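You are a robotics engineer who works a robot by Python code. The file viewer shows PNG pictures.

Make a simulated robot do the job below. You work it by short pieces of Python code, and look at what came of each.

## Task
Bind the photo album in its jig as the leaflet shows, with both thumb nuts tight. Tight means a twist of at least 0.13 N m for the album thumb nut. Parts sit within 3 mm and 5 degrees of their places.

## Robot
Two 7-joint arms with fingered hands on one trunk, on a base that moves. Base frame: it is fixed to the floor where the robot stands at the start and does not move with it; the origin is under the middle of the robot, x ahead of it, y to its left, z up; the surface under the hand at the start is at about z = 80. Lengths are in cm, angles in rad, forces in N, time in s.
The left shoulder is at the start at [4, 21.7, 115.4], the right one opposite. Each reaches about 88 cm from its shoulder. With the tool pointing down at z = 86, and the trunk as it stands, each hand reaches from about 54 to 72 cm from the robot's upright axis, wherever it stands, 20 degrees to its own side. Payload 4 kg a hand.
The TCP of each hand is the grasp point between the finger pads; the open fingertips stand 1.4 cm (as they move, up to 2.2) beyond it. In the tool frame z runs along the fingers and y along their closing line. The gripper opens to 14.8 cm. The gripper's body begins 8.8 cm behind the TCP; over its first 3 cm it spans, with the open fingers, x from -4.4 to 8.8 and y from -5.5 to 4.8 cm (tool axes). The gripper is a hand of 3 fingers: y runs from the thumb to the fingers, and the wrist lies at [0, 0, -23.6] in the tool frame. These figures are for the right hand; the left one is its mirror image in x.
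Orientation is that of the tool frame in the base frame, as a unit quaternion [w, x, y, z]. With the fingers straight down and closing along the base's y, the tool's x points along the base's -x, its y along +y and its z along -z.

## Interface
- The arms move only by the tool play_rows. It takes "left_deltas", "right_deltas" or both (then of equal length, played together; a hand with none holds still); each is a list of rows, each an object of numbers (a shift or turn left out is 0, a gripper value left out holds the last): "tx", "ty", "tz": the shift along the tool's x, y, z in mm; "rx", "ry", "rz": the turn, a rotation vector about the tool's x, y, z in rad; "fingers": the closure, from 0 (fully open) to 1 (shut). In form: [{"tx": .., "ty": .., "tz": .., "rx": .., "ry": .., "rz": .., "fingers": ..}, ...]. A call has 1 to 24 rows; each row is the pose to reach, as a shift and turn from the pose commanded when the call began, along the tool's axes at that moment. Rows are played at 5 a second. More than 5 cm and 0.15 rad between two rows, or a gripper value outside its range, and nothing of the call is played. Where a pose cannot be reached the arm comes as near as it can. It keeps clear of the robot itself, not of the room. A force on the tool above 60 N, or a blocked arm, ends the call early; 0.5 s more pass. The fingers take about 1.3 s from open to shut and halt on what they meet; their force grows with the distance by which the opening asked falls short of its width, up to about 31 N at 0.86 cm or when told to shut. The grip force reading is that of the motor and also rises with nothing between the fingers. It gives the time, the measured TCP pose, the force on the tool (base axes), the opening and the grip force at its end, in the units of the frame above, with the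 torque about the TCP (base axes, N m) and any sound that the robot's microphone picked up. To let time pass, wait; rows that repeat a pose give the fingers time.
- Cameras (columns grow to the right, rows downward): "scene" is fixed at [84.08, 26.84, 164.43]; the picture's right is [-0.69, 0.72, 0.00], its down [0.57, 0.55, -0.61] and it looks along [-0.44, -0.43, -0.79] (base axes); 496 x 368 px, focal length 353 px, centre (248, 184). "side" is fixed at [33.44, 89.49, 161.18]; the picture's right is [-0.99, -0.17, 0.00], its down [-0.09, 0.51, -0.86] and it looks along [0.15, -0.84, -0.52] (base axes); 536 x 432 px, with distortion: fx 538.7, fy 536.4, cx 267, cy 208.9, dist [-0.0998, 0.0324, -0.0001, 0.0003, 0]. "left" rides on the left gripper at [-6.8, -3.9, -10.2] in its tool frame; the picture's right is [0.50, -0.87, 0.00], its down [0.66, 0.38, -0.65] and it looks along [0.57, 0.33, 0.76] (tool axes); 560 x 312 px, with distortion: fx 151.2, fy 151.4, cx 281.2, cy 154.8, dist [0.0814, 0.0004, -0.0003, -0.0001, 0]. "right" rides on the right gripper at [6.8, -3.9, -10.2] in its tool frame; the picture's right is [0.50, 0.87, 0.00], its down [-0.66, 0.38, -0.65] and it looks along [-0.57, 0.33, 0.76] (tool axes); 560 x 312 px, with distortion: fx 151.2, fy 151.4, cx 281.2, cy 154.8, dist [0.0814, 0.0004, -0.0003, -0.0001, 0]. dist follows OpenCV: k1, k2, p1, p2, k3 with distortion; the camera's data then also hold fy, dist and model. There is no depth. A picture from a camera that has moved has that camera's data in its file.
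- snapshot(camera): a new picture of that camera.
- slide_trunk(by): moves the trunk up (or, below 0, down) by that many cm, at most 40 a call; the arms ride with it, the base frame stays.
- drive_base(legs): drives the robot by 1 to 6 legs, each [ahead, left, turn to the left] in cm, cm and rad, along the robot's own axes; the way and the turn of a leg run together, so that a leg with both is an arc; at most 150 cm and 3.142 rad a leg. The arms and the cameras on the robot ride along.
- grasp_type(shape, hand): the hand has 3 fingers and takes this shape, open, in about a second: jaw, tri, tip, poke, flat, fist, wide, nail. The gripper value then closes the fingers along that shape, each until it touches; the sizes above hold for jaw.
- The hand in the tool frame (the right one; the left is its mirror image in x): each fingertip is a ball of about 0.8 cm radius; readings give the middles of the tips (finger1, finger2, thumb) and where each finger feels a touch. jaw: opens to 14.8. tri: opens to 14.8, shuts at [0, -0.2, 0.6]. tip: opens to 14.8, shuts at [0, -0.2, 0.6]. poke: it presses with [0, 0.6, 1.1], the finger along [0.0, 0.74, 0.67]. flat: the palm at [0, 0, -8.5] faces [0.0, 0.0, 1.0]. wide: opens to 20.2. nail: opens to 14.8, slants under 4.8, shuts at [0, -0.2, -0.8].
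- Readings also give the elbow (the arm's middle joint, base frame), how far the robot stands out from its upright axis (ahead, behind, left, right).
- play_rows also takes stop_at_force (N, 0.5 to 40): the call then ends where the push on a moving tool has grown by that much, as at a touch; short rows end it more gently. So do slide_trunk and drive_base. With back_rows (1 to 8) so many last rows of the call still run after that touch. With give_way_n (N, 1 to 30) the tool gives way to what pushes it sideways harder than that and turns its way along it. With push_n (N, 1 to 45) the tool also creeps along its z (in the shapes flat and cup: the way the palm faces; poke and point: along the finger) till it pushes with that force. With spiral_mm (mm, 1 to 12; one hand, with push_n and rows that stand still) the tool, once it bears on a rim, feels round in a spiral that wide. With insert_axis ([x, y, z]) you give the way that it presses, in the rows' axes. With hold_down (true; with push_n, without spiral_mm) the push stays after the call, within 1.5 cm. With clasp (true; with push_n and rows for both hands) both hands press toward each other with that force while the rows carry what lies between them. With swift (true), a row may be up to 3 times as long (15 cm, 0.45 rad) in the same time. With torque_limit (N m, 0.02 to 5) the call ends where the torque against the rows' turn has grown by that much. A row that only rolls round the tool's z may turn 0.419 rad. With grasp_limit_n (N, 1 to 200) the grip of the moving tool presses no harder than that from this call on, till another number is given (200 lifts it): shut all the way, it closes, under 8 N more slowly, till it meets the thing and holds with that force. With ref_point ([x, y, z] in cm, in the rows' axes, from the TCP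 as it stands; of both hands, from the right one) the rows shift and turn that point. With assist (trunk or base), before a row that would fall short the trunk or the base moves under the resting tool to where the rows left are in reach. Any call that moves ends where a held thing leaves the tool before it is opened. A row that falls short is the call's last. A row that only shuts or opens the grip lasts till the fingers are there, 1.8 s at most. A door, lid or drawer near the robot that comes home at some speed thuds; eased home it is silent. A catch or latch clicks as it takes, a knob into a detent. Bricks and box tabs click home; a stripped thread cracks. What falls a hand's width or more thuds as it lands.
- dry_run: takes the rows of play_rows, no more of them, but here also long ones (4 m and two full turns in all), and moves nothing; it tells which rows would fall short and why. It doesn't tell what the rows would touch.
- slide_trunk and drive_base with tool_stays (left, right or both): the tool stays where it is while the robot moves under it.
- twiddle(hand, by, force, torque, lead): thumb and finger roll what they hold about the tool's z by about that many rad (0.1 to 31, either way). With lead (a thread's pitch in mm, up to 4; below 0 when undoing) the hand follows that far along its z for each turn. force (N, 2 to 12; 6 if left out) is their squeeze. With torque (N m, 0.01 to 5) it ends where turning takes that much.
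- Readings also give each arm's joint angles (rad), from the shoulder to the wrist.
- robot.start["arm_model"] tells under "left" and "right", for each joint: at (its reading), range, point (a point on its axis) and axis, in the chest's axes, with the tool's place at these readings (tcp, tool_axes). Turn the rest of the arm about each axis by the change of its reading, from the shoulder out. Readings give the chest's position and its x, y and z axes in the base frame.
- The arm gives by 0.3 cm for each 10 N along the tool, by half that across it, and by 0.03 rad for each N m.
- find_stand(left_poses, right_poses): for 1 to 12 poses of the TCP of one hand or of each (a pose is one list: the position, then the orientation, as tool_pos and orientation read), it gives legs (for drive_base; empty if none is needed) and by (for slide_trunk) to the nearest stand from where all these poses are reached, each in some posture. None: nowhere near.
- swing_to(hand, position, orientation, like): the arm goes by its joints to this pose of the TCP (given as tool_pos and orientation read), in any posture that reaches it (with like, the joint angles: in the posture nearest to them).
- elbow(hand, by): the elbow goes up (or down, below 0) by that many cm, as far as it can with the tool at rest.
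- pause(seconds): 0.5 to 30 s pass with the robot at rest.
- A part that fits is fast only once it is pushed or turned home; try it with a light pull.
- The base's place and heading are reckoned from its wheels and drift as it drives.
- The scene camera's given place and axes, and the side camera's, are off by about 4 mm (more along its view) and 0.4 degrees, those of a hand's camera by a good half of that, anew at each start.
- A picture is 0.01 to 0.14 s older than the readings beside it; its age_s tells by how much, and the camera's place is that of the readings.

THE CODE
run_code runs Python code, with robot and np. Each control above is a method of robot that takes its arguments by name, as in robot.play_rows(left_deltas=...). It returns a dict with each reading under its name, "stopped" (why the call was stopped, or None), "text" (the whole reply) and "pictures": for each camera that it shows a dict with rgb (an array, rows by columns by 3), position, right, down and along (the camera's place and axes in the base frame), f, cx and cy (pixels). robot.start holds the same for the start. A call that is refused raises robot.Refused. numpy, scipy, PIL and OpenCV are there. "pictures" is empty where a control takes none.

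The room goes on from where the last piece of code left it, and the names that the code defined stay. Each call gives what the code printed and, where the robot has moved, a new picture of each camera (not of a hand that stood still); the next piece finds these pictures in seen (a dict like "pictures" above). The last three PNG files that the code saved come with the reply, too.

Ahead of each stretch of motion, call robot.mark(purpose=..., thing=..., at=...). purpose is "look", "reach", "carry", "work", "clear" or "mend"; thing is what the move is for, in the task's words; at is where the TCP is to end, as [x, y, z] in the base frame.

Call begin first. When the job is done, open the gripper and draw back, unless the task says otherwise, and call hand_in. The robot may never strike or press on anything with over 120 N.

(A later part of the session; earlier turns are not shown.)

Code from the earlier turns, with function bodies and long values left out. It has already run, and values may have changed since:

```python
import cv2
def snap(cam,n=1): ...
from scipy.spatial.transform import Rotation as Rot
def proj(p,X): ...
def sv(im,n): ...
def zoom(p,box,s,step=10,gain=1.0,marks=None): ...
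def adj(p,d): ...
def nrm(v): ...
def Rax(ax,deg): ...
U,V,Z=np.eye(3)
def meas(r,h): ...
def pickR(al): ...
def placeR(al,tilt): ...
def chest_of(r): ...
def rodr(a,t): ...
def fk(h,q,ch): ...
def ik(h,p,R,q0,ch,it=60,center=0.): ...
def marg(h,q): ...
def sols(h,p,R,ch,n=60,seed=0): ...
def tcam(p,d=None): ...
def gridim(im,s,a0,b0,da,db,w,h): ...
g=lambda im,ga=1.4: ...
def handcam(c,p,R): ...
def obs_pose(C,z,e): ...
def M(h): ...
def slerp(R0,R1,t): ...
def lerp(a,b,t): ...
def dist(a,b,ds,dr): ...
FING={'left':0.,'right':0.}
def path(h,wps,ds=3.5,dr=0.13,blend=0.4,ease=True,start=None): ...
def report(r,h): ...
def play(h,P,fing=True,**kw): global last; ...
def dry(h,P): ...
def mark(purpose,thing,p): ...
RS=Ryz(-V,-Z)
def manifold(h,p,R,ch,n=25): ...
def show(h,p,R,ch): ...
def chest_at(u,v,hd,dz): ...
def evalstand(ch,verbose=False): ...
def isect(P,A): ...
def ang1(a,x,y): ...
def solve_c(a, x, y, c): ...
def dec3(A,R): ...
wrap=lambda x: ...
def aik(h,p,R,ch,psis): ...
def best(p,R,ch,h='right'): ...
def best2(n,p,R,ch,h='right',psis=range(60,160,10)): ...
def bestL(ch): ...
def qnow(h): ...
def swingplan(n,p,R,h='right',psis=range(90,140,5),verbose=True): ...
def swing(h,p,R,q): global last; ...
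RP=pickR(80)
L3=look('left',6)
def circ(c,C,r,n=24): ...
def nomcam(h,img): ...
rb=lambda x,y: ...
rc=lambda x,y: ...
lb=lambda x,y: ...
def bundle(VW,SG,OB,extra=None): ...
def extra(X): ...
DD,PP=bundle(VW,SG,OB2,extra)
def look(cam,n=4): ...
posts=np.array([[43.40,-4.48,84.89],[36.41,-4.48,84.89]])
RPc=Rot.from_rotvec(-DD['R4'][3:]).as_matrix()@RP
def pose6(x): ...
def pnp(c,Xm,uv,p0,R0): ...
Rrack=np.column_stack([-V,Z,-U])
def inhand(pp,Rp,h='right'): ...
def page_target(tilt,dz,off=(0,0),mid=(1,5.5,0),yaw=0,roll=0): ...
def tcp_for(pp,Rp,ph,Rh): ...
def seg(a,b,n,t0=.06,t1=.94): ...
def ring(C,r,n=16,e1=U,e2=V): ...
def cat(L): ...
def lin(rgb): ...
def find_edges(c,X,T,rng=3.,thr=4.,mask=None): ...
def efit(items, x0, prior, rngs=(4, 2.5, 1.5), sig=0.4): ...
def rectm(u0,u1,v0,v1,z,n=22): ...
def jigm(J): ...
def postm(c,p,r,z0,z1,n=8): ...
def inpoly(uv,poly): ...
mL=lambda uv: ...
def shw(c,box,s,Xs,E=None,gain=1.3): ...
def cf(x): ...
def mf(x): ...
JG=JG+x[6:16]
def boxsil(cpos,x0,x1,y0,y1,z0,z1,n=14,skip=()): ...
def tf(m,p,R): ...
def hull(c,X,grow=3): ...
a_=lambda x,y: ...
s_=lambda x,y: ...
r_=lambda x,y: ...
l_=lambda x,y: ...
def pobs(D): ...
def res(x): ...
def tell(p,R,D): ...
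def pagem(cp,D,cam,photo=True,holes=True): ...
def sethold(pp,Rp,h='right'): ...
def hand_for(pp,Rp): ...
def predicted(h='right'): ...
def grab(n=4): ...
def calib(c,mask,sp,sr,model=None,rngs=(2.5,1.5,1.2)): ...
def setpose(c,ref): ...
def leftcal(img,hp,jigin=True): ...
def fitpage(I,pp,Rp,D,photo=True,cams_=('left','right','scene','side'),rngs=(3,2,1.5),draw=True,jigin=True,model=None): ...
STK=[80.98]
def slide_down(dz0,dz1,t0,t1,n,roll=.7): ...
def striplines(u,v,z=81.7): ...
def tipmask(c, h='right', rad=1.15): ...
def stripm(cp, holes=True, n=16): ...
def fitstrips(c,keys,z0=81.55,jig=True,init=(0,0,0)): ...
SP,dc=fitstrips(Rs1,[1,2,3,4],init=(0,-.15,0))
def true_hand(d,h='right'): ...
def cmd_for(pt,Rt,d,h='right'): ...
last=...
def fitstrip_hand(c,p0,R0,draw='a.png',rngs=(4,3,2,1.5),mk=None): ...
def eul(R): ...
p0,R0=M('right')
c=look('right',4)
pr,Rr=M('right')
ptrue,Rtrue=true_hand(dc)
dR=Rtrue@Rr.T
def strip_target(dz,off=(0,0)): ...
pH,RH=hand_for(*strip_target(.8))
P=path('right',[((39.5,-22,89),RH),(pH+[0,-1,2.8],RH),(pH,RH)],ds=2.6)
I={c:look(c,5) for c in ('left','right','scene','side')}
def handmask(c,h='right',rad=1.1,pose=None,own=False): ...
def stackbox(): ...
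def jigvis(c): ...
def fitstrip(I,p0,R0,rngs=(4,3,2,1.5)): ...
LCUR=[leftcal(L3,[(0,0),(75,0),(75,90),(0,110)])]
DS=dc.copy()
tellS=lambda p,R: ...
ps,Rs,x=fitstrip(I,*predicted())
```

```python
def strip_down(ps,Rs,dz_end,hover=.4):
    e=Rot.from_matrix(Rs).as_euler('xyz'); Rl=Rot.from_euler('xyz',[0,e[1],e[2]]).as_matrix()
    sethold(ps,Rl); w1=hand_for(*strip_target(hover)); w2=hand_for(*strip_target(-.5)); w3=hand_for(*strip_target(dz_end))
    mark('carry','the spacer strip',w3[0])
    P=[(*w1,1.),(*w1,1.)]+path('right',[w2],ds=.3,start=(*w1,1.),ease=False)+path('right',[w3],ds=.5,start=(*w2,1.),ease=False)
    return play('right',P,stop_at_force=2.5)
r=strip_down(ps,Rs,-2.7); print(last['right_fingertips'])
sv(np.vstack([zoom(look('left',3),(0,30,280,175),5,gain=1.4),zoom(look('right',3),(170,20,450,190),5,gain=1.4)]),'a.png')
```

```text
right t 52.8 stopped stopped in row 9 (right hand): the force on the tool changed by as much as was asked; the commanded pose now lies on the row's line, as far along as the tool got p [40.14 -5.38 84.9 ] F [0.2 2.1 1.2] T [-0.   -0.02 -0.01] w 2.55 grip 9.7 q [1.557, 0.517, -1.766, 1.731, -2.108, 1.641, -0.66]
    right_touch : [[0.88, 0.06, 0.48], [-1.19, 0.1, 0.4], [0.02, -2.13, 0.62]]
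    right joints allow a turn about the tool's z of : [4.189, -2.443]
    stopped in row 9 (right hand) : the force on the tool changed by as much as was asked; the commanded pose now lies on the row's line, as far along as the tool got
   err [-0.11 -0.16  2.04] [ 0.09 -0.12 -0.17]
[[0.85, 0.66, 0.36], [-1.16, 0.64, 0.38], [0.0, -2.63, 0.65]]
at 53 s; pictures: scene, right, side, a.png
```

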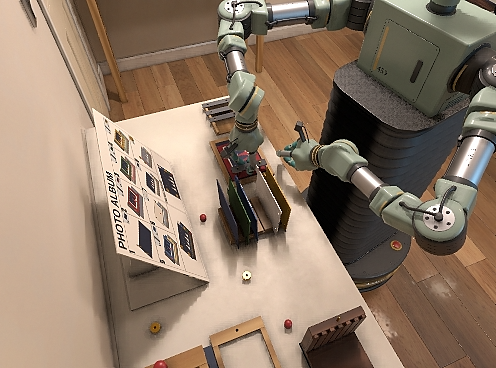

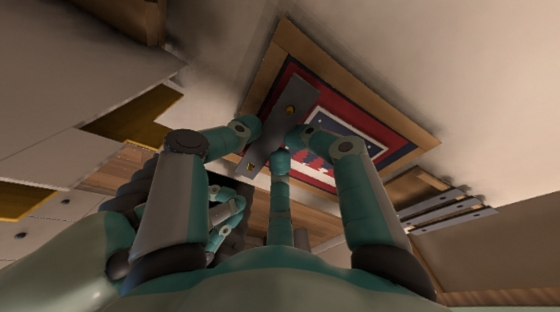

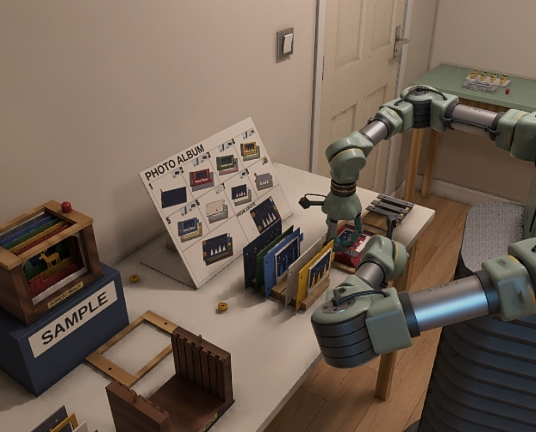

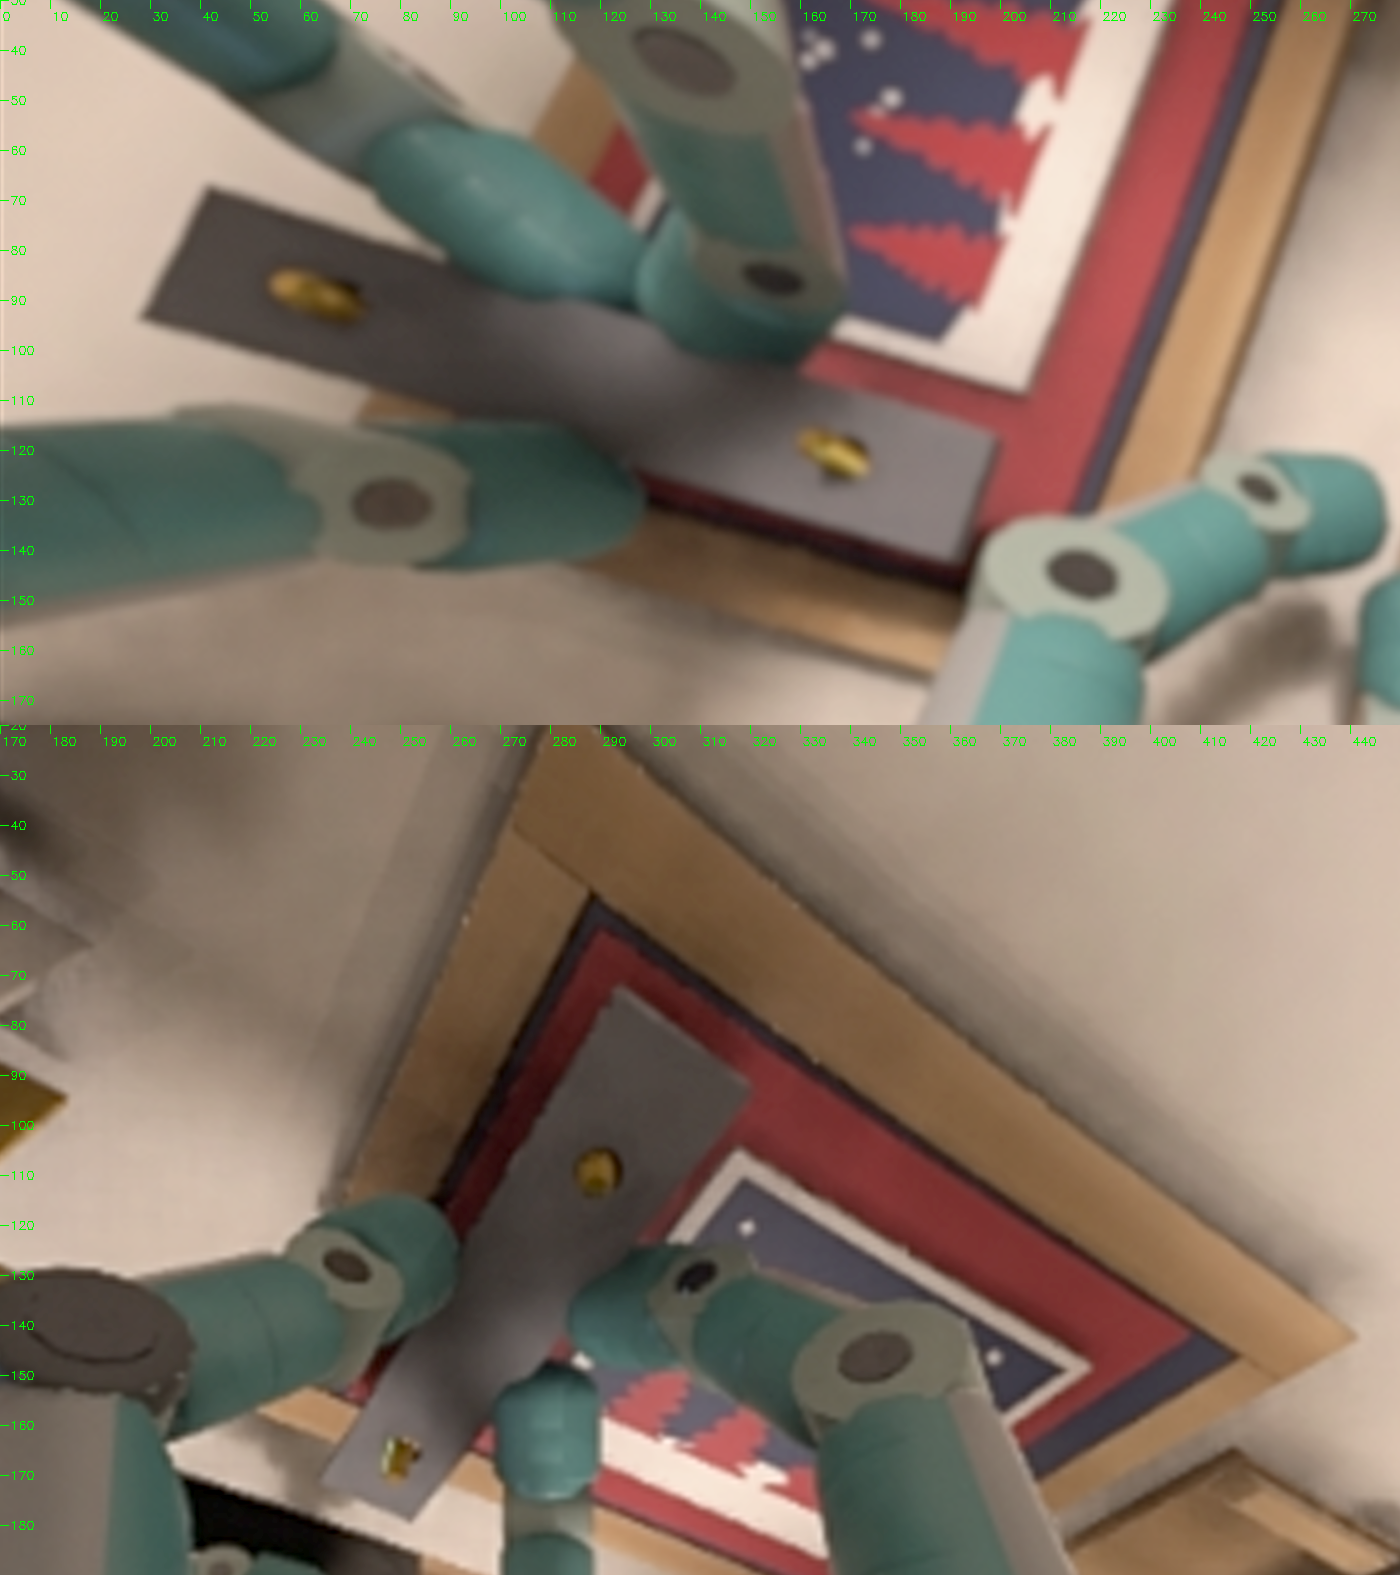

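```python
p0,R0=M('right')
mark('carry','the first spacer strip',p0+[0,.1,-2.05])
P=[(p0+[0,.1,-d],R0,1.) for d in (.1,.5,.9,1.3,1.7,2.05)]
r=play('right',P,stop_at_force=3.5)
sv(np.vstack([zoom(look('left',3),(0,30,280,175),5,gain=1.4),zoom(look('right',3),(170,20,450,190),5,gain=1.4)]),'a.png')
```

```text
right t 54.5 stopped None p [40.22 -5.32 82.81] F [0.5 0.  0. ] T [0.01 0.02 0.02] w 2.55 grip 9.9 q [1.52, 0.51, -1.777, 1.716, -2.129, 1.609, -0.649]
    right_touch : [[0.93, 0.11, 0.45], [-1.18, 0.06, 0.34], [0.11, -2.14, 0.58]]
    right joints allow a turn about the tool's z of : [4.189, -2.443]
   err [ 0.08 -0.04 -0.04] [0. 0. 0.]
at 54 s; pictures: scene, right, side, a.png
```

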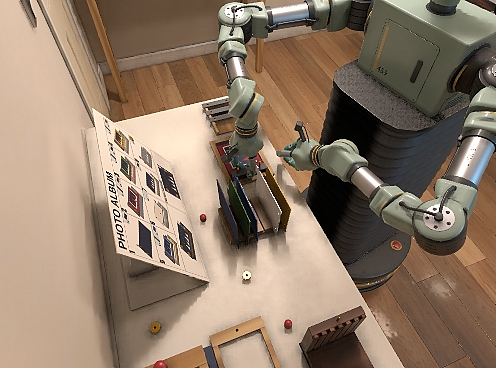

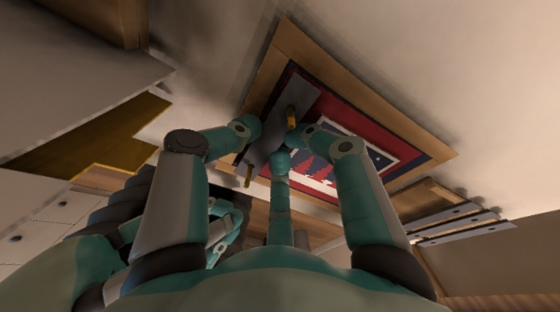

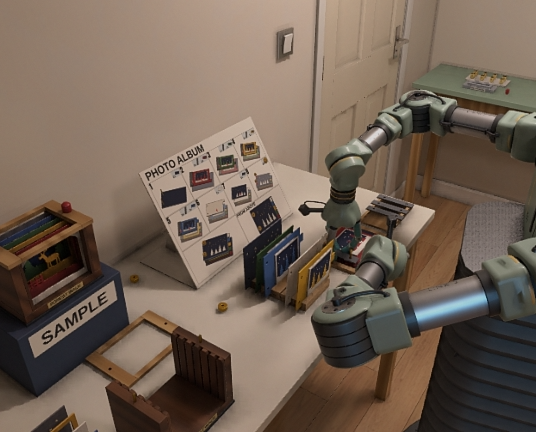

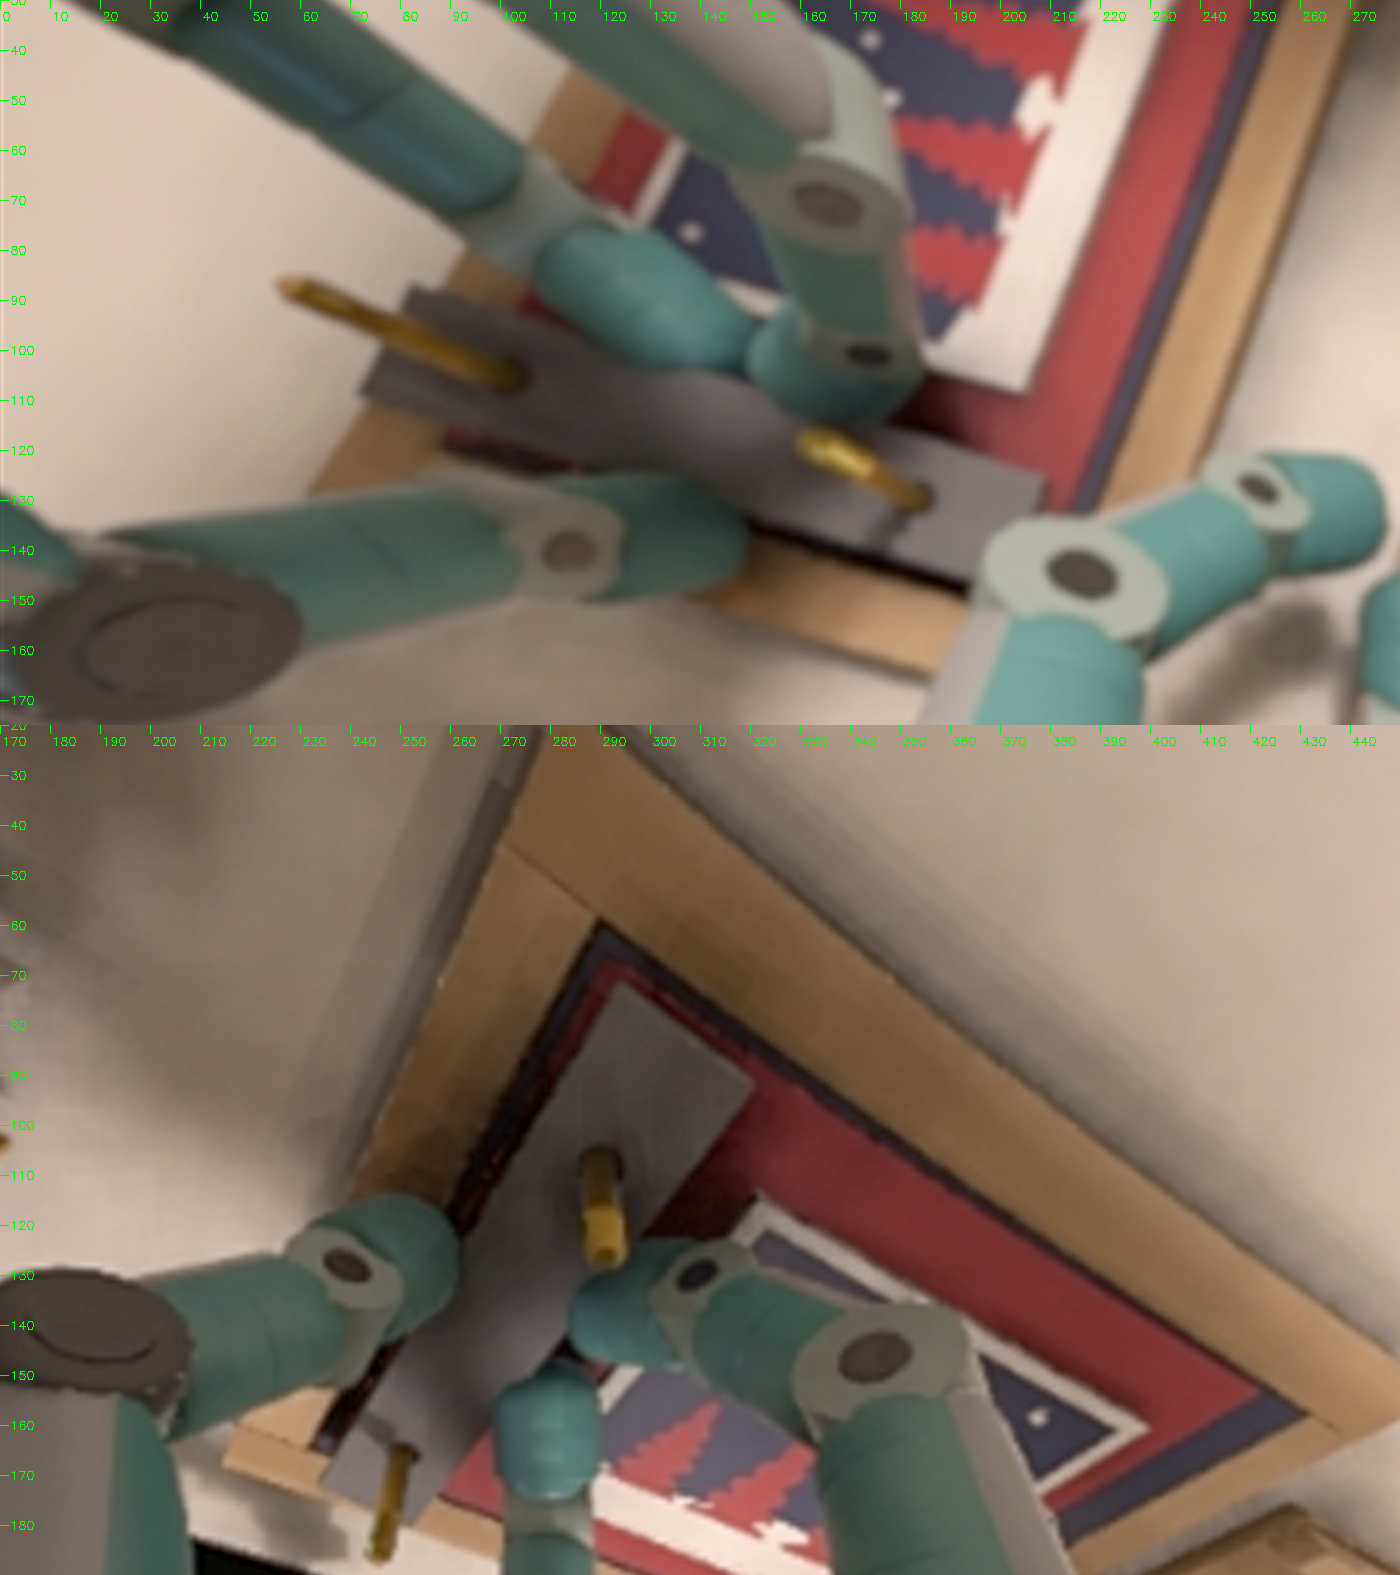

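```python
def release_strip(f=.70):
    p0,R0=M('right'); pe=p0+[1.5,-7,9.]
    mark('clear','the spacer strip',pe)
    P=[(p0+[0,0,.1],R0,.8),(p0+[0,0,.25],R0,f),(p0+[0,0,.4],R0,f),(p0+[0,0,.8],R0,f)]
    P+=path('right',[(p0+[0,-.2,5],R0,f),(pe,R0,.8)],ds=2.2,start=P[-1])
    return play('right',P,grasp_limit_n=200)
release_strip(); print(last['right_fingertips'])
sv(zoom(look('left',3),(0,0,290,180),4,gain=1.4),'a.png')
def clearance(h,q0,q1,ch):
    best_={}
    for t in np.linspace(0,1,25):
        pp_,RR,P_,A=fk(h,q0+(q1-q0)*t,ch); pp_=pp_+[.55,0,-.3]
        B=[([0,0,0],2.8),([0,0,-4],6),([0,0,-10],5.5),([0,0,-17],4.5),([0,0,-23.6],6),([7.2,-4.1,-10.5],2.2)]
        for b,r_ in B:
            X=pp_+RR@b
            bx=lambda lo,hi:np.linalg.norm(np.maximum(0,np.maximum(np.array(lo)-X,X-hi)))-r_
            n=nrm([-26.2,0,15]); s=np.clip((X-[61.5,0,80])@nrm([15,0,26.2]),0,31); Q=np.array([61.5,np.clip(X[1],-18,24),80])+s*nrm([15,0,26.2])
            for k,d in dict(rack=bx([36,1.9,80],[53,18.2,92.3]),jig=bx([32.6,-21.7,80],[47.2,-1.5,max(STK[0],81)]),posts=bx([36.2,-4.7,80],[43.6,-4.2,85]),strips=bx([33,-40,80],[44.5,-24,81.8]),table=X[2]-80-r_,leaf=np.linalg.norm(X-Q)-r_,lhand=np.linalg.norm(X-[27,-1,93])-r_-6).items():
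                best_[k]=min(best_.get(k,99),round(d,1))
    return best_
for pe in ([49,-14,90],[47,-14,91],[49,-10,89.5]):
    q1=swingplan('pre',np.array(pe,float),RP,verbose=(pe[0]==47),psis=range(115,135,5)); print(pe,q1.round(2),clearance('right',qnow('right'),q1,chest_of(last)))
```

```text
right t 57.2 stopped None p [ 41.86 -12.43  91.77] F [-0.8 -0.2  0.8] T [-0.03 -0.   -0.02] w 3.1 grip 0.1 q [1.71, 0.691, -1.773, 1.785, -2.018, 1.726, -0.838]
    right joints allow a turn about the tool's z of : [4.363, -2.094]
   err [ 0.15 -0.1  -0.04] [ 0.11  0.03 -0.  ]
[[1.93, 1.07, 0.51], [-1.94, 1.12, 0.55], [-0.01, -2.3, 0.51]]
[49, -14, 90] [ 1.45  0.87 -2.18  1.15 -2.38 -1.32 -0.29] {'rack': np.float64(6.8), 'jig': np.float64(3.2), 'posts': np.float64(5.9), 'strips': np.float64(5.4), 'table': np.float64(4.4), 'leaf': np.float64(1.2), 'lhand': np.float64(7.1)}
(np.float64(0.36), 120, array([ 1.446,  0.947, -2.102,  1.292, -2.507, -1.214, -0.296]), array([ 26.009, -46.313, 111.137]))
   [ 41.6 -12.3  92.1] [-0. -0. -1.] cam [ 48.  -8. 102.]
   [ 49.1 -10.8  90.4] [ 0.24  0.16 -0.96] cam [ 53.  -8. 102.]
   [55.3 -9.9 90.4] [ 0.43  0.31 -0.84] cam [ 56.  -9. 103.]
   [59.6 -9.3 91.4] [ 0.57  0.46 -0.68] cam [ 58. -10. 104.]
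   [61.6 -9.  92.9] [ 0.62  0.6  -0.51] cam [ 57. -11. 105.]
   [61.2 -9.  93.9] [ 0.57  0.74 -0.35] cam [ 55. -13. 105.]
   [58.3 -9.6 94.1] [ 0.45  0.86 -0.24] cam [ 52. -16. 104.]
   [ 53.4 -11.1  93.1] [ 0.25  0.95 -0.18] cam [ 48. -19. 102.]
   [ 47. -14.  91.] [ 0.    0.98 -0.17] cam [ 43. -23.  99.]
[47, -14, 91] [ 1.45  0.95 -2.1   1.29 -2.51 -1.21 -0.3 ] {'rack': np.float64(7.1), 'jig': np.float64(3.9), 'posts': np.float64(6.1), 'strips': np.float64(5.6), 'table': np.float64(5.4), 'leaf': np.float64(2.8), 'lhand': np.float64(7.1)}
[49, -10, 89.5] [ 1.4   0.83 -2.08  1.19 -2.47 -1.19 -0.31] {'rack': np.float64(6.0), 'jig': np.float64(2.7), 'posts': np.float64(5.8), 'strips': np.float64(5.7), 'table': np.float64(3.9), 'leaf': np.float64(1.7), 'lhand': np.float64(7.1)}
at 57 s; pictures: scene, right, side, a.png
```

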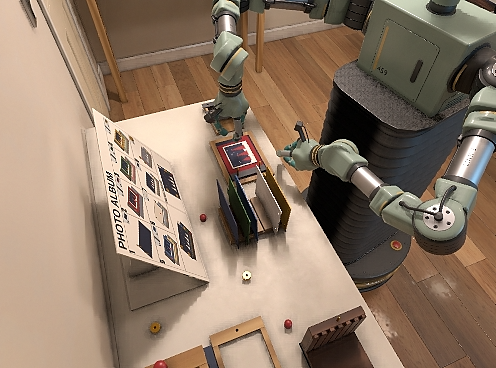

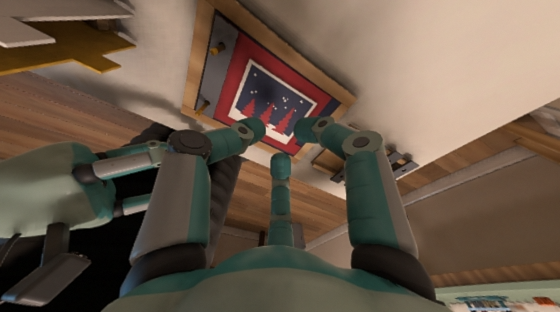

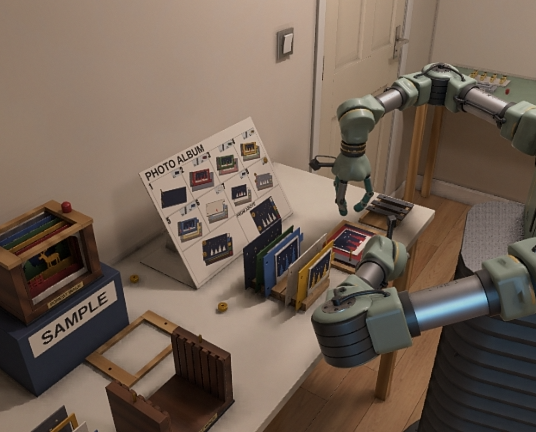

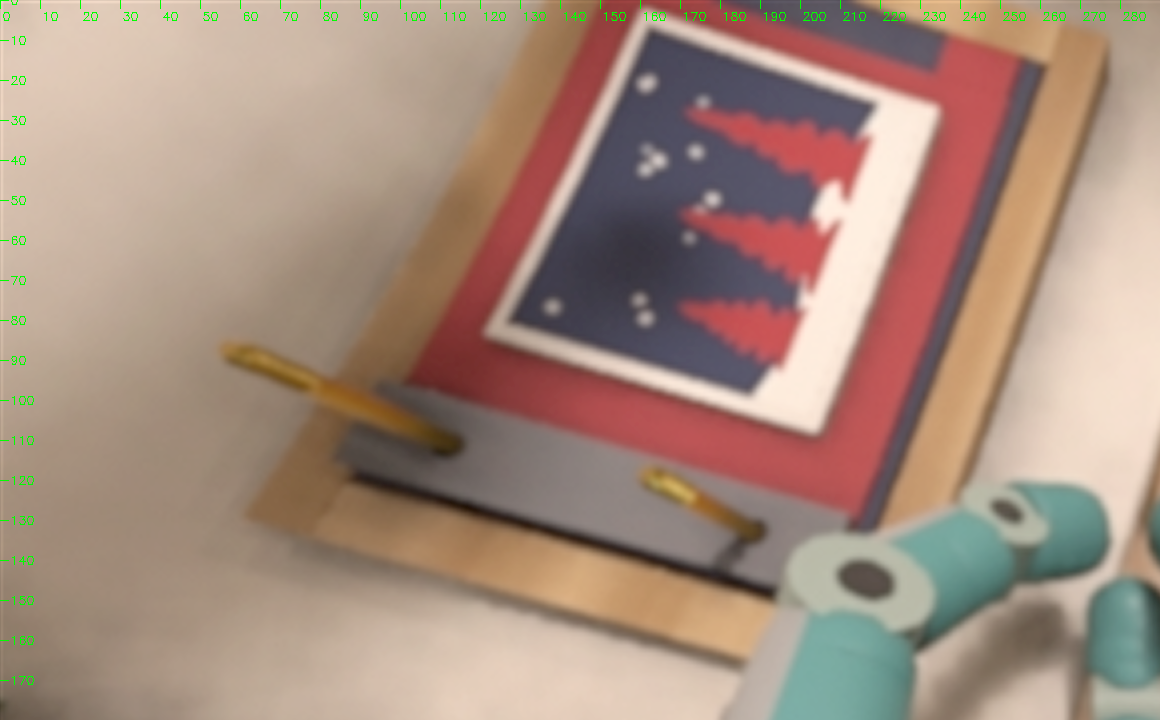

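```python
def stripheight(z0):
    c=leftcal(look('left',4),hull(LCUR[0],stackbox(),3))
    cp=c['position']-np.r_[posts.mean(0)[:2],z0]
    pg=lambda x:(np.r_[posts.mean(0)[:2],z0]+x[:3],Rot.from_rotvec(x[3:]).as_matrix())
    x,inf=efit([(lambda x:c,lambda x:tf(stripm(cp,holes=False),*pg(x)),mL)],np.zeros(6),lambda x:np.r_[x[:2]/.05,x[2]/.3,x[3:]/.02],rngs=(4,2.5,1.5))
    print('strip at',pg(x)[0].round(2),eul(pg(x)[1]),inf['n'],inf['med'])
stripheight(81.4)
pe=np.array([45.5,-11,91.5]); q1=swingplan('pre',pe,RP,verbose=False,psis=range(115,135,5)); print(clearance('right',qnow('right'),q1,chest_of(last)))
OFF=np.array([-.2,.27,.11])   # reading minus true place, level hand at the rack
pG=np.array([49.35,3.26,86.0]); pPre=pG+OFF-3.4*RP[:,2]
mark('reach','the green page',pPre)
swing('right',pe,RPc,q1)
P=path('right',[(pPre-3*RP[:,2]+[0,0,.8],RPc,.86),(pPre,RPc,.895)],ds=1.7)
if dry('right',P): play('right',P); print(last['right_fingertips'])
```

```text
left cal [0.01 0.05 0.03] [ 0.01 -0.02  0.03] 68 0.05 tips [[57.5, 87.5], [162.2, 119.1]]
strip at [39.9  -4.49 81.49] [0.3 0.4 0.5] 32 0.05
{'rack': np.float64(6.7), 'jig': np.float64(4.4), 'posts': np.float64(6.0), 'strips': np.float64(6.2), 'table': np.float64(5.9), 'leaf': np.float64(4.2), 'lhand': np.float64(7.1)}
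right t 62.6 stopped None p [ 45.63 -10.91  91.53] F [0.1 0.2 0.4] T [-0.   -0.01  0.02] w 2.96 grip 0.1 q [1.501, 0.944, -2.15, 1.438, -2.492, -1.068, -0.393]
dry: 9 every row is in reach
right t 64.9 stopped None p [49.19 -0.03 86.69] F [ 0.3 -0.1 -0.3] T [ 0.    0.   -0.02] w 1.47 grip 0.1 q [1.361, 0.634, -2.072, 1.171, -2.429, -1.019, -0.426]
    right joints allow a turn about the tool's z of : [3.491, -2.793]
   err [ 0.04 -0.21 -0.01] [-0.18  0.18  0.43]
[[1.36, 0.8, 0.61], [-1.31, 0.84, 0.58], [0.02, -1.63, 0.58]]
at 65 s; pictures: scene, right, side
```

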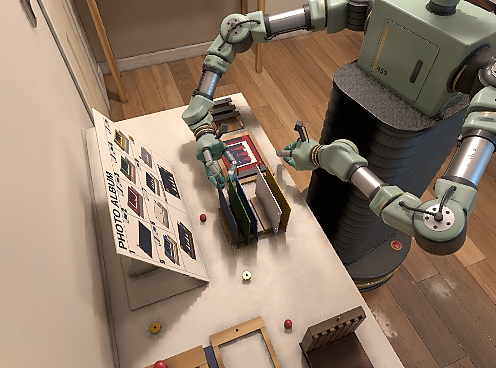

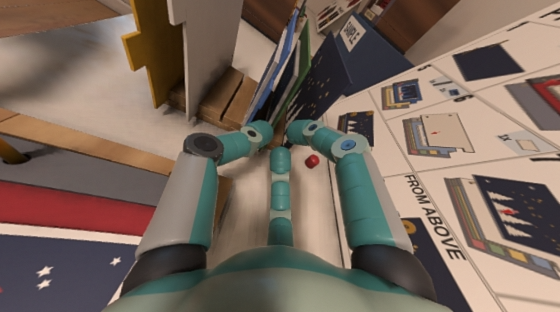

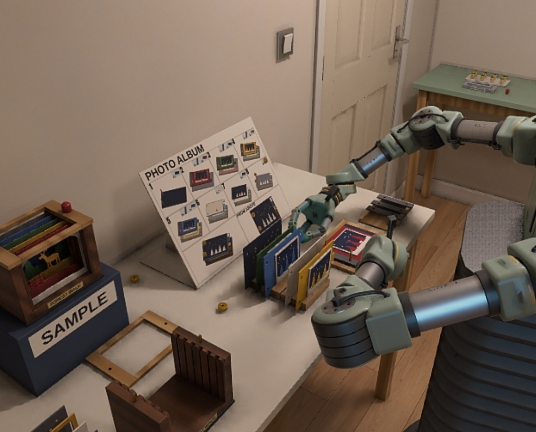

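```python
RK={'yel':(38.12,37.73),'wht':(40.9,40.35),'blu':(46.35,46.75),'grn':(49.05,48.52),'cov':(51.78,51.94)}
TAB={'red':0,'grn':1,'yel':2,'blu':3,'wht':4}
def rackpose(k,x=(0,0,0,0)):
    b,t=RK[k]; b+=x[0]; t+=x[1]; y=nrm([t-b,0,11]); R=Rax(Z,np.degrees(x[3]))@np.column_stack([-V,y,np.cross(-V,y)])
    c=np.array([b,10.57+x[2],80.74]); return c-R@[7.5,0,0],R
def outline(k,cp,t=.25):
    w,y0,y1,x0=(15,0,11,0) if k!='cov' else (15.3,-.3,11.3,-.3)
    if k=='cov': w=15.05; y0=0; y1=11.55; x0=-.35; t=.3
    z=lambda vis:(-1 if vis else 1)*np.sign(cp[2])*t/2
    zt=z(cp[1]>y1); zr=z(cp[0]>w); L=[seg((x0,y1,zt),(w,y1,zt),16),seg((x0,2,z(False)),(x0,y1,z(False)),8)]
    if k in TAB:
        a=2.2*TAB[k]; b=a+2.2
        if a>0: L.append(seg((w,0,zr),(w,a,zr),2*TAB[k]+2))
        if b<11: L.append(seg((w,b,zr),(w,11,zr),2*(4-TAB[k])+2))
        L.append(seg((w+1.2,a,zr),(w+1.2,b,zr),4,.15,.85))
    else: L.append(seg((w,y0,zr),(w,y1,zr),14))
    return cat(L)
def rackview(c,keys,xs=None):
    out=[]
    for i,k in enumerate(keys):
        p,R=rackpose(k,(0,0,0,0) if xs is None else xs[i]); out.append(tf(outline(k,R.T@(c['position']-p)),p,R))
    return out
Rg=look('right',6); d0=DD['R4'].copy()
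sv(shw(adj(Rg,d0),(110,0,370,180),6,[m[0] for m in rackview(adj(Rg,d0),list(RK))]+[PP['knob'][None]],gain=1.6),'a.png')
```

```text
at 65 s; pictures: a.png
```

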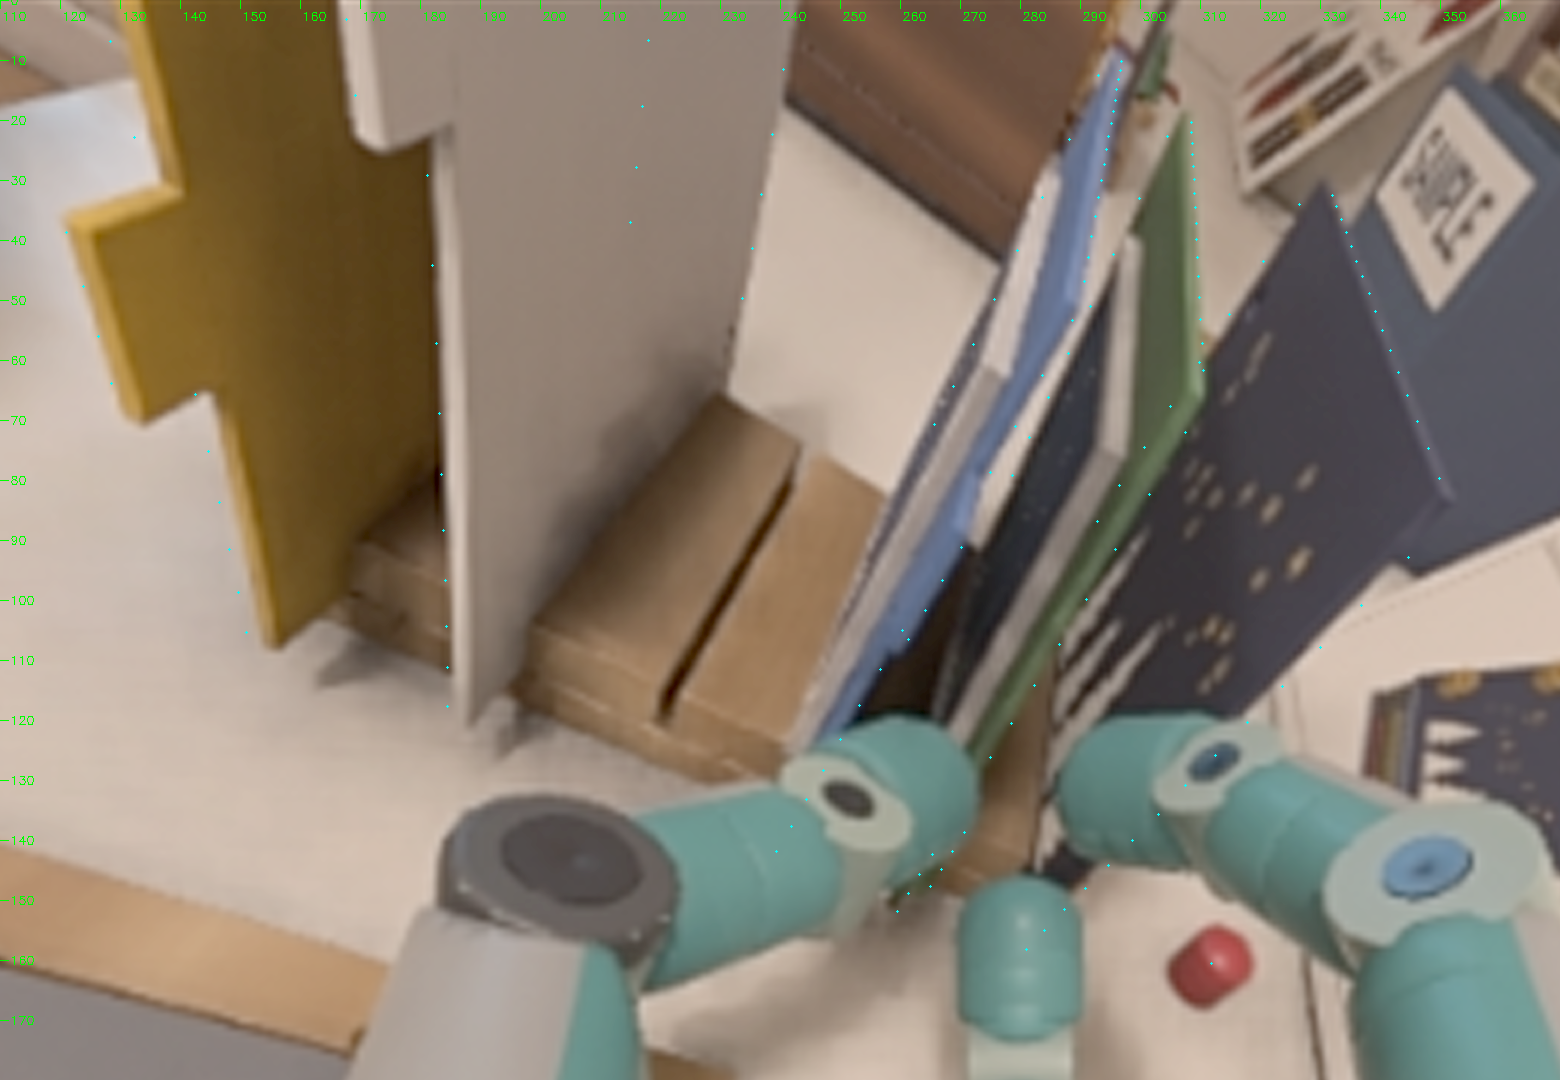

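```python
def fitrack(c,keys,d0,loose=(),box=(110,0,370,180)):
    mk=handmask(c,own=True,rad=1.15); n=len(keys); c0=adj(c,d0)
    def vis(i,X):
        ok=np.ones(len(X),bool)
        for j,k in enumerate(keys):
            if j==i: continue
            p,R=rackpose(k); a=R.T@(c0['position']-p); b=(X-p)@R; t=a[2]/(a[2]-b[:,2]+1e-9); I_=a+(b-a)*t[:,None]
            ok&=~((t>0)&(t<1)&(I_[:,0]>-.5)&(I_[:,0]<15.5+(1.2 if k in TAB else 0))&(I_[:,1]<11.6)&(I_[:,1]>-.2))
        return ok
    ms=[]
    for i,k in enumerate(keys):
        p,R=rackpose(k); m=outline(k,R.T@(c0['position']-p)); ok=vis(i,m[0]@R.T+p); ms.append((m[0][ok],m[1][ok]))
    cf=lambda x:adj(c,x[:6])
    items=[(cf,lambda x,i=i,k=k:tf(ms[i],*rackpose(k,x[6+4*i:10+4*i])),mk) for i,k in enumerate(keys) if len(ms[i][0])]
    sg_=np.concatenate([[.1,.2,.1,.01] if k in loose else [.08,.04,.04,.004] for k in keys])
    x,inf=efit(items,np.r_[d0,np.zeros(4*n)],lambda x:np.r_[(x[:3]-d0[:3])/.15,(x[3:6]-d0[3:])/.004,x[6:]/sg_],rngs=(3,2,1.5))
    print(inf['n'],inf['med'],inf['inl'],'cam',x[:3].round(2),np.degrees(x[3:6]).round(2))
    out={}
    for i,k in enumerate(keys):
        out[k]=rackpose(k,x[6+4*i:10+4*i]); p,R=out[k]; print(k,x[6+4*i:10+4*i].round(2),'edge at b=5.2, 7.6:',(p+R@[15,5.2,0]).round(2),(p+R@[15,7.6,0]).round(2))
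    sv(shw(cf(x),box,5,[it[1](x)[0][e[2]] for it,e in zip(items,inf['E'])],gain=1.6),'a.png')
    print('true TCP',true_hand(x[:6])[0].round(2),eul(true_hand(x[:6])[1]@RP.T))
    return out,x[:6]
RKP,dg=fitrack(Rg,list(RK),d0,loose=('wht','blu','cov'))
```

```text
115 0.18 0.87 cam [ 0.16 -0.45 -0.08] [-0.01 -0.31 -0.27]
yel [ 0.05 -0.02  0.    0.  ] edge at b=5.2, 7.6: [37.96  3.07 85.94] [37.86  3.07 88.33]
wht [ 0.02 -0.07 -0.01 -0.  ] edge at b=5.2, 7.6: [40.6   3.06 85.93] [40.47  3.06 88.33]
blu [-0.13  0.03 -0.    0.  ] edge at b=5.2, 7.6: [46.5   3.07 85.93] [46.62  3.07 88.33]
grn [ 0.02  0.01  0.01 -0.  ] edge at b=5.2, 7.6: [48.81  3.08 85.93] [48.7   3.08 88.33]
cov [-0.01  0.04 -0.01 -0.01] edge at b=5.2, 7.6: [51.8   3.06 85.94] [51.85  3.06 88.34]
true TCP [49.44 -0.5  86.63] [0.  0.2 0.5]
at 65 s; pictures: a.png
```

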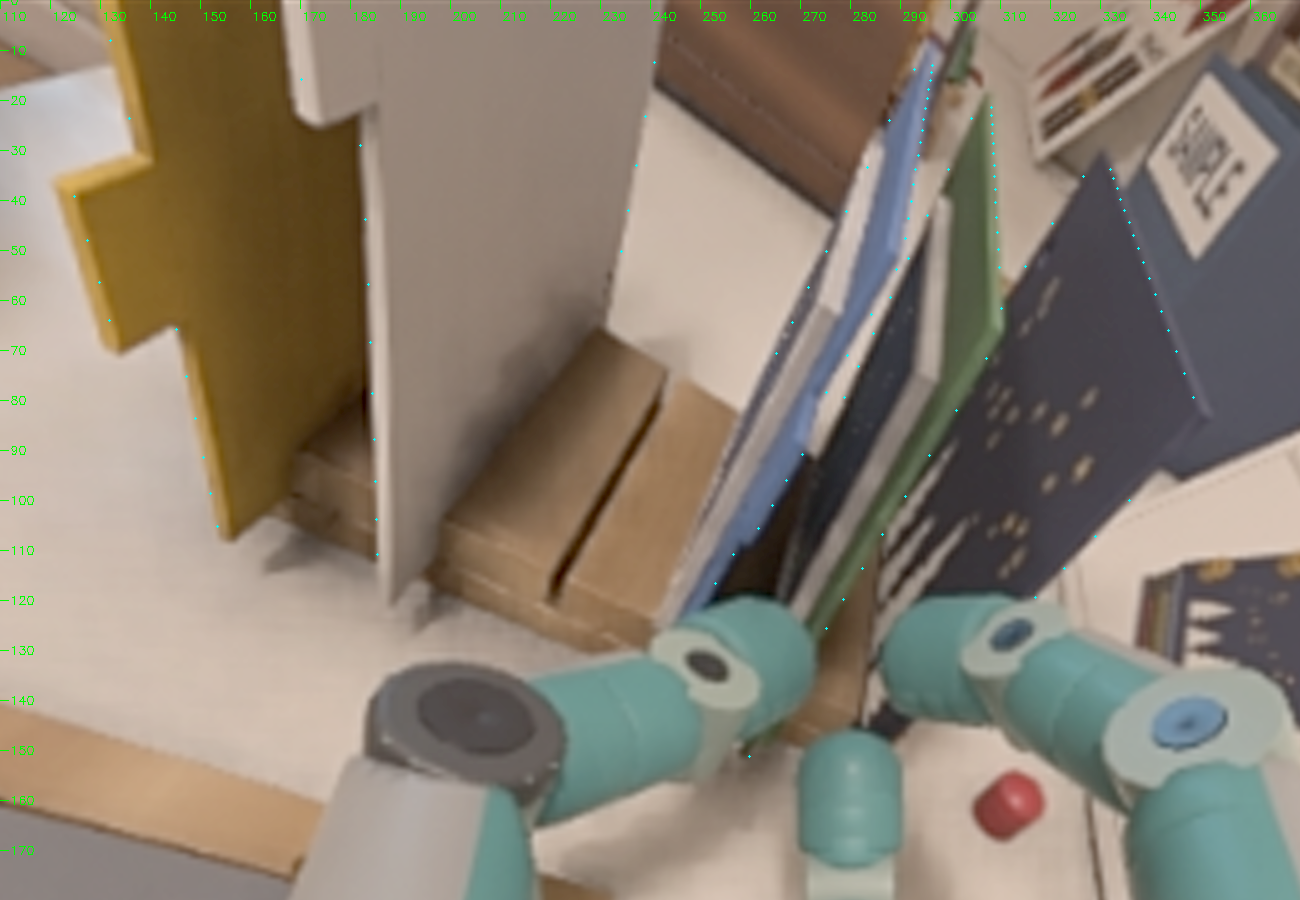

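```python
def enter_and_close(pt,d,thing,close=True):
    global last
    pG,RG=cmd_for(np.array(pt,float),RP,d)
    mark('reach',thing,pG)
    r=play('right',path('right',[(pG-1.3*RP[:,2],RG,.895),(pG,RG,.895)],ds=.55,blend=.2),stop_at_force=3.5); print(last['right_fingertips'])
    a=zoom(look('right',2),(200,20,360,200),4,gain=1.5)
    if r['stopped'] or not close: sv(a,'a.png'); return False
    last=robot.play_rows(right_deltas=[{'fingers':1.0}]); FING['right']=1.; report(last,'right'); print(last['right_fingertips'])
    sv(np.hstack([a,zoom(look('right',2),(200,20,360,200),4,gain=1.5)]),'a.png'); return True
enter_and_close([49.33,3.24,86.0],dg,'the green page')
```

```text
right t 67.1 stopped None p [48.9   3.72 86.05] F [ 1.1 -0.6  0.1] T [ 0.   -0.01  0.05] w 1.48 grip 0.1 q [1.342, 0.569, -2.053, 1.168, -2.421, -0.939, -0.469]
    right_touch : [None, None, [0.05, -3.06, -0.33]]
    right joints allow a turn about the tool's z of : [3.665, -2.793]
   err [-0.17  0.01 -0.01] [0.12 0.26 0.11]
[[1.36, 0.8, 0.61], [-1.31, 0.84, 0.58], [0.05, -1.5, 0.56]]
right t 68.3 stopped None p [48.97  3.79 86.09] F [0.1 0.  0.1] T [0.02 0.02 0.03] w 0.24 grip 7.0 q [1.342, 0.567, -2.053, 1.168, -2.421, -0.939, -0.469]
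    left_mean force : [-0.26, 0.03, 0.22]
    right_mean force : [0.32, -0.42, 0.3]
    right_touch : [None, [-0.29, 0.15, 0.64], [0.12, -0.6, 0.82]]
    right joints allow a turn about the tool's z of : [3.665, -2.793]
[[0.65, 0.38, 0.55], [-0.59, 0.46, 0.6], [0.02, -1.0, 0.63]]
at 68 s; pictures: scene, right, side, a.png
```

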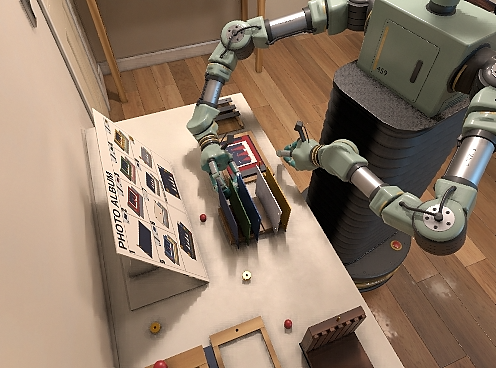

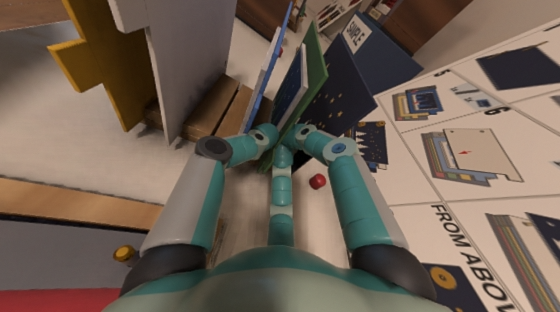

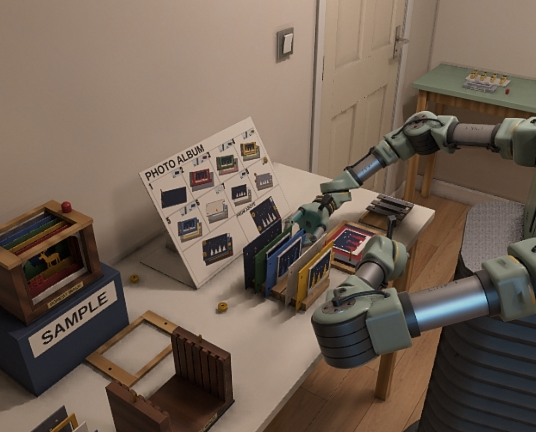

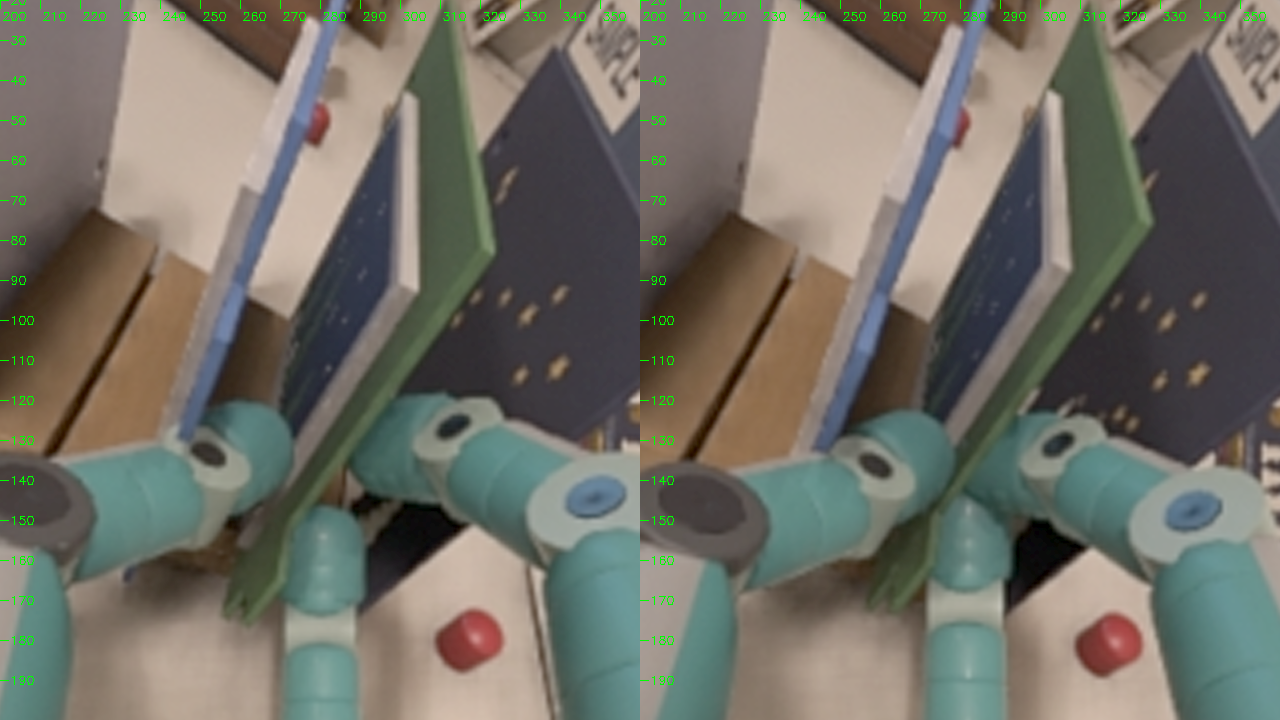

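```python
def fit_inhand(k,ph0,Rh0,rngs=(6,4,2.5,1.5),photo=True,name='a.png'):
    c=nomcam('right',snap('right',4)); cp=Rh0.T@(c['position']-ph0)
    L=[outline(k,cp)]
    if photo: z=.125+.31; L+=[seg((3.85,9.5,z),(13.6,9.5,z),10),seg((13.6,1.5,z),(13.6,9.5,z),10)]
    m=cat(L); gp=Rh0.T@(np.array([0,-.2,.5])-ph0)
    def pg(x): R=Rot.from_rotvec(x[3:]).as_matrix()@Rh0; return ph0+Rh0@gp+x[:3]-R@gp,R
    mk=handmask(c,own=True,rad=1.05,pose=(np.zeros(3),np.eye(3)))
    x,inf=efit([(lambda x:c,lambda x:tf(m,*pg(x)),mk)],np.zeros(6),lambda x:np.r_[x[:3]/[.2,.08,.2],x[3:]/.06],rngs=rngs)
    ph,Rh=pg(x); print('in hand',inf['n'],inf['med'],inf['inl'],'grip point',(Rh.T@(np.array([0,-.2,.5])-ph)).round(2),'turn',np.degrees(Rot.from_matrix((RP.T@Rrack).T@Rh).as_rotvec()).round(1))
    sv(shw(c,(200,0,370,210),5,[tf(m,ph,Rh)[0][inf['E'][0][2]]],gain=1.5),name)
    return ph,Rh
def nominal_inhand(b,a=14.3): Rh=RP.T@Rrack; return np.array([0,-.2,.5])-Rh@[a,b,0],Rh
ph,Rh=fit_inhand('grn',*nominal_inhand(5.2))
```

```text
in hand 43 0.23 0.81 grip point [16.27  5.42  0.81] turn [ 3.7  2.4 -1. ]
at 68 s; pictures: a.png
```

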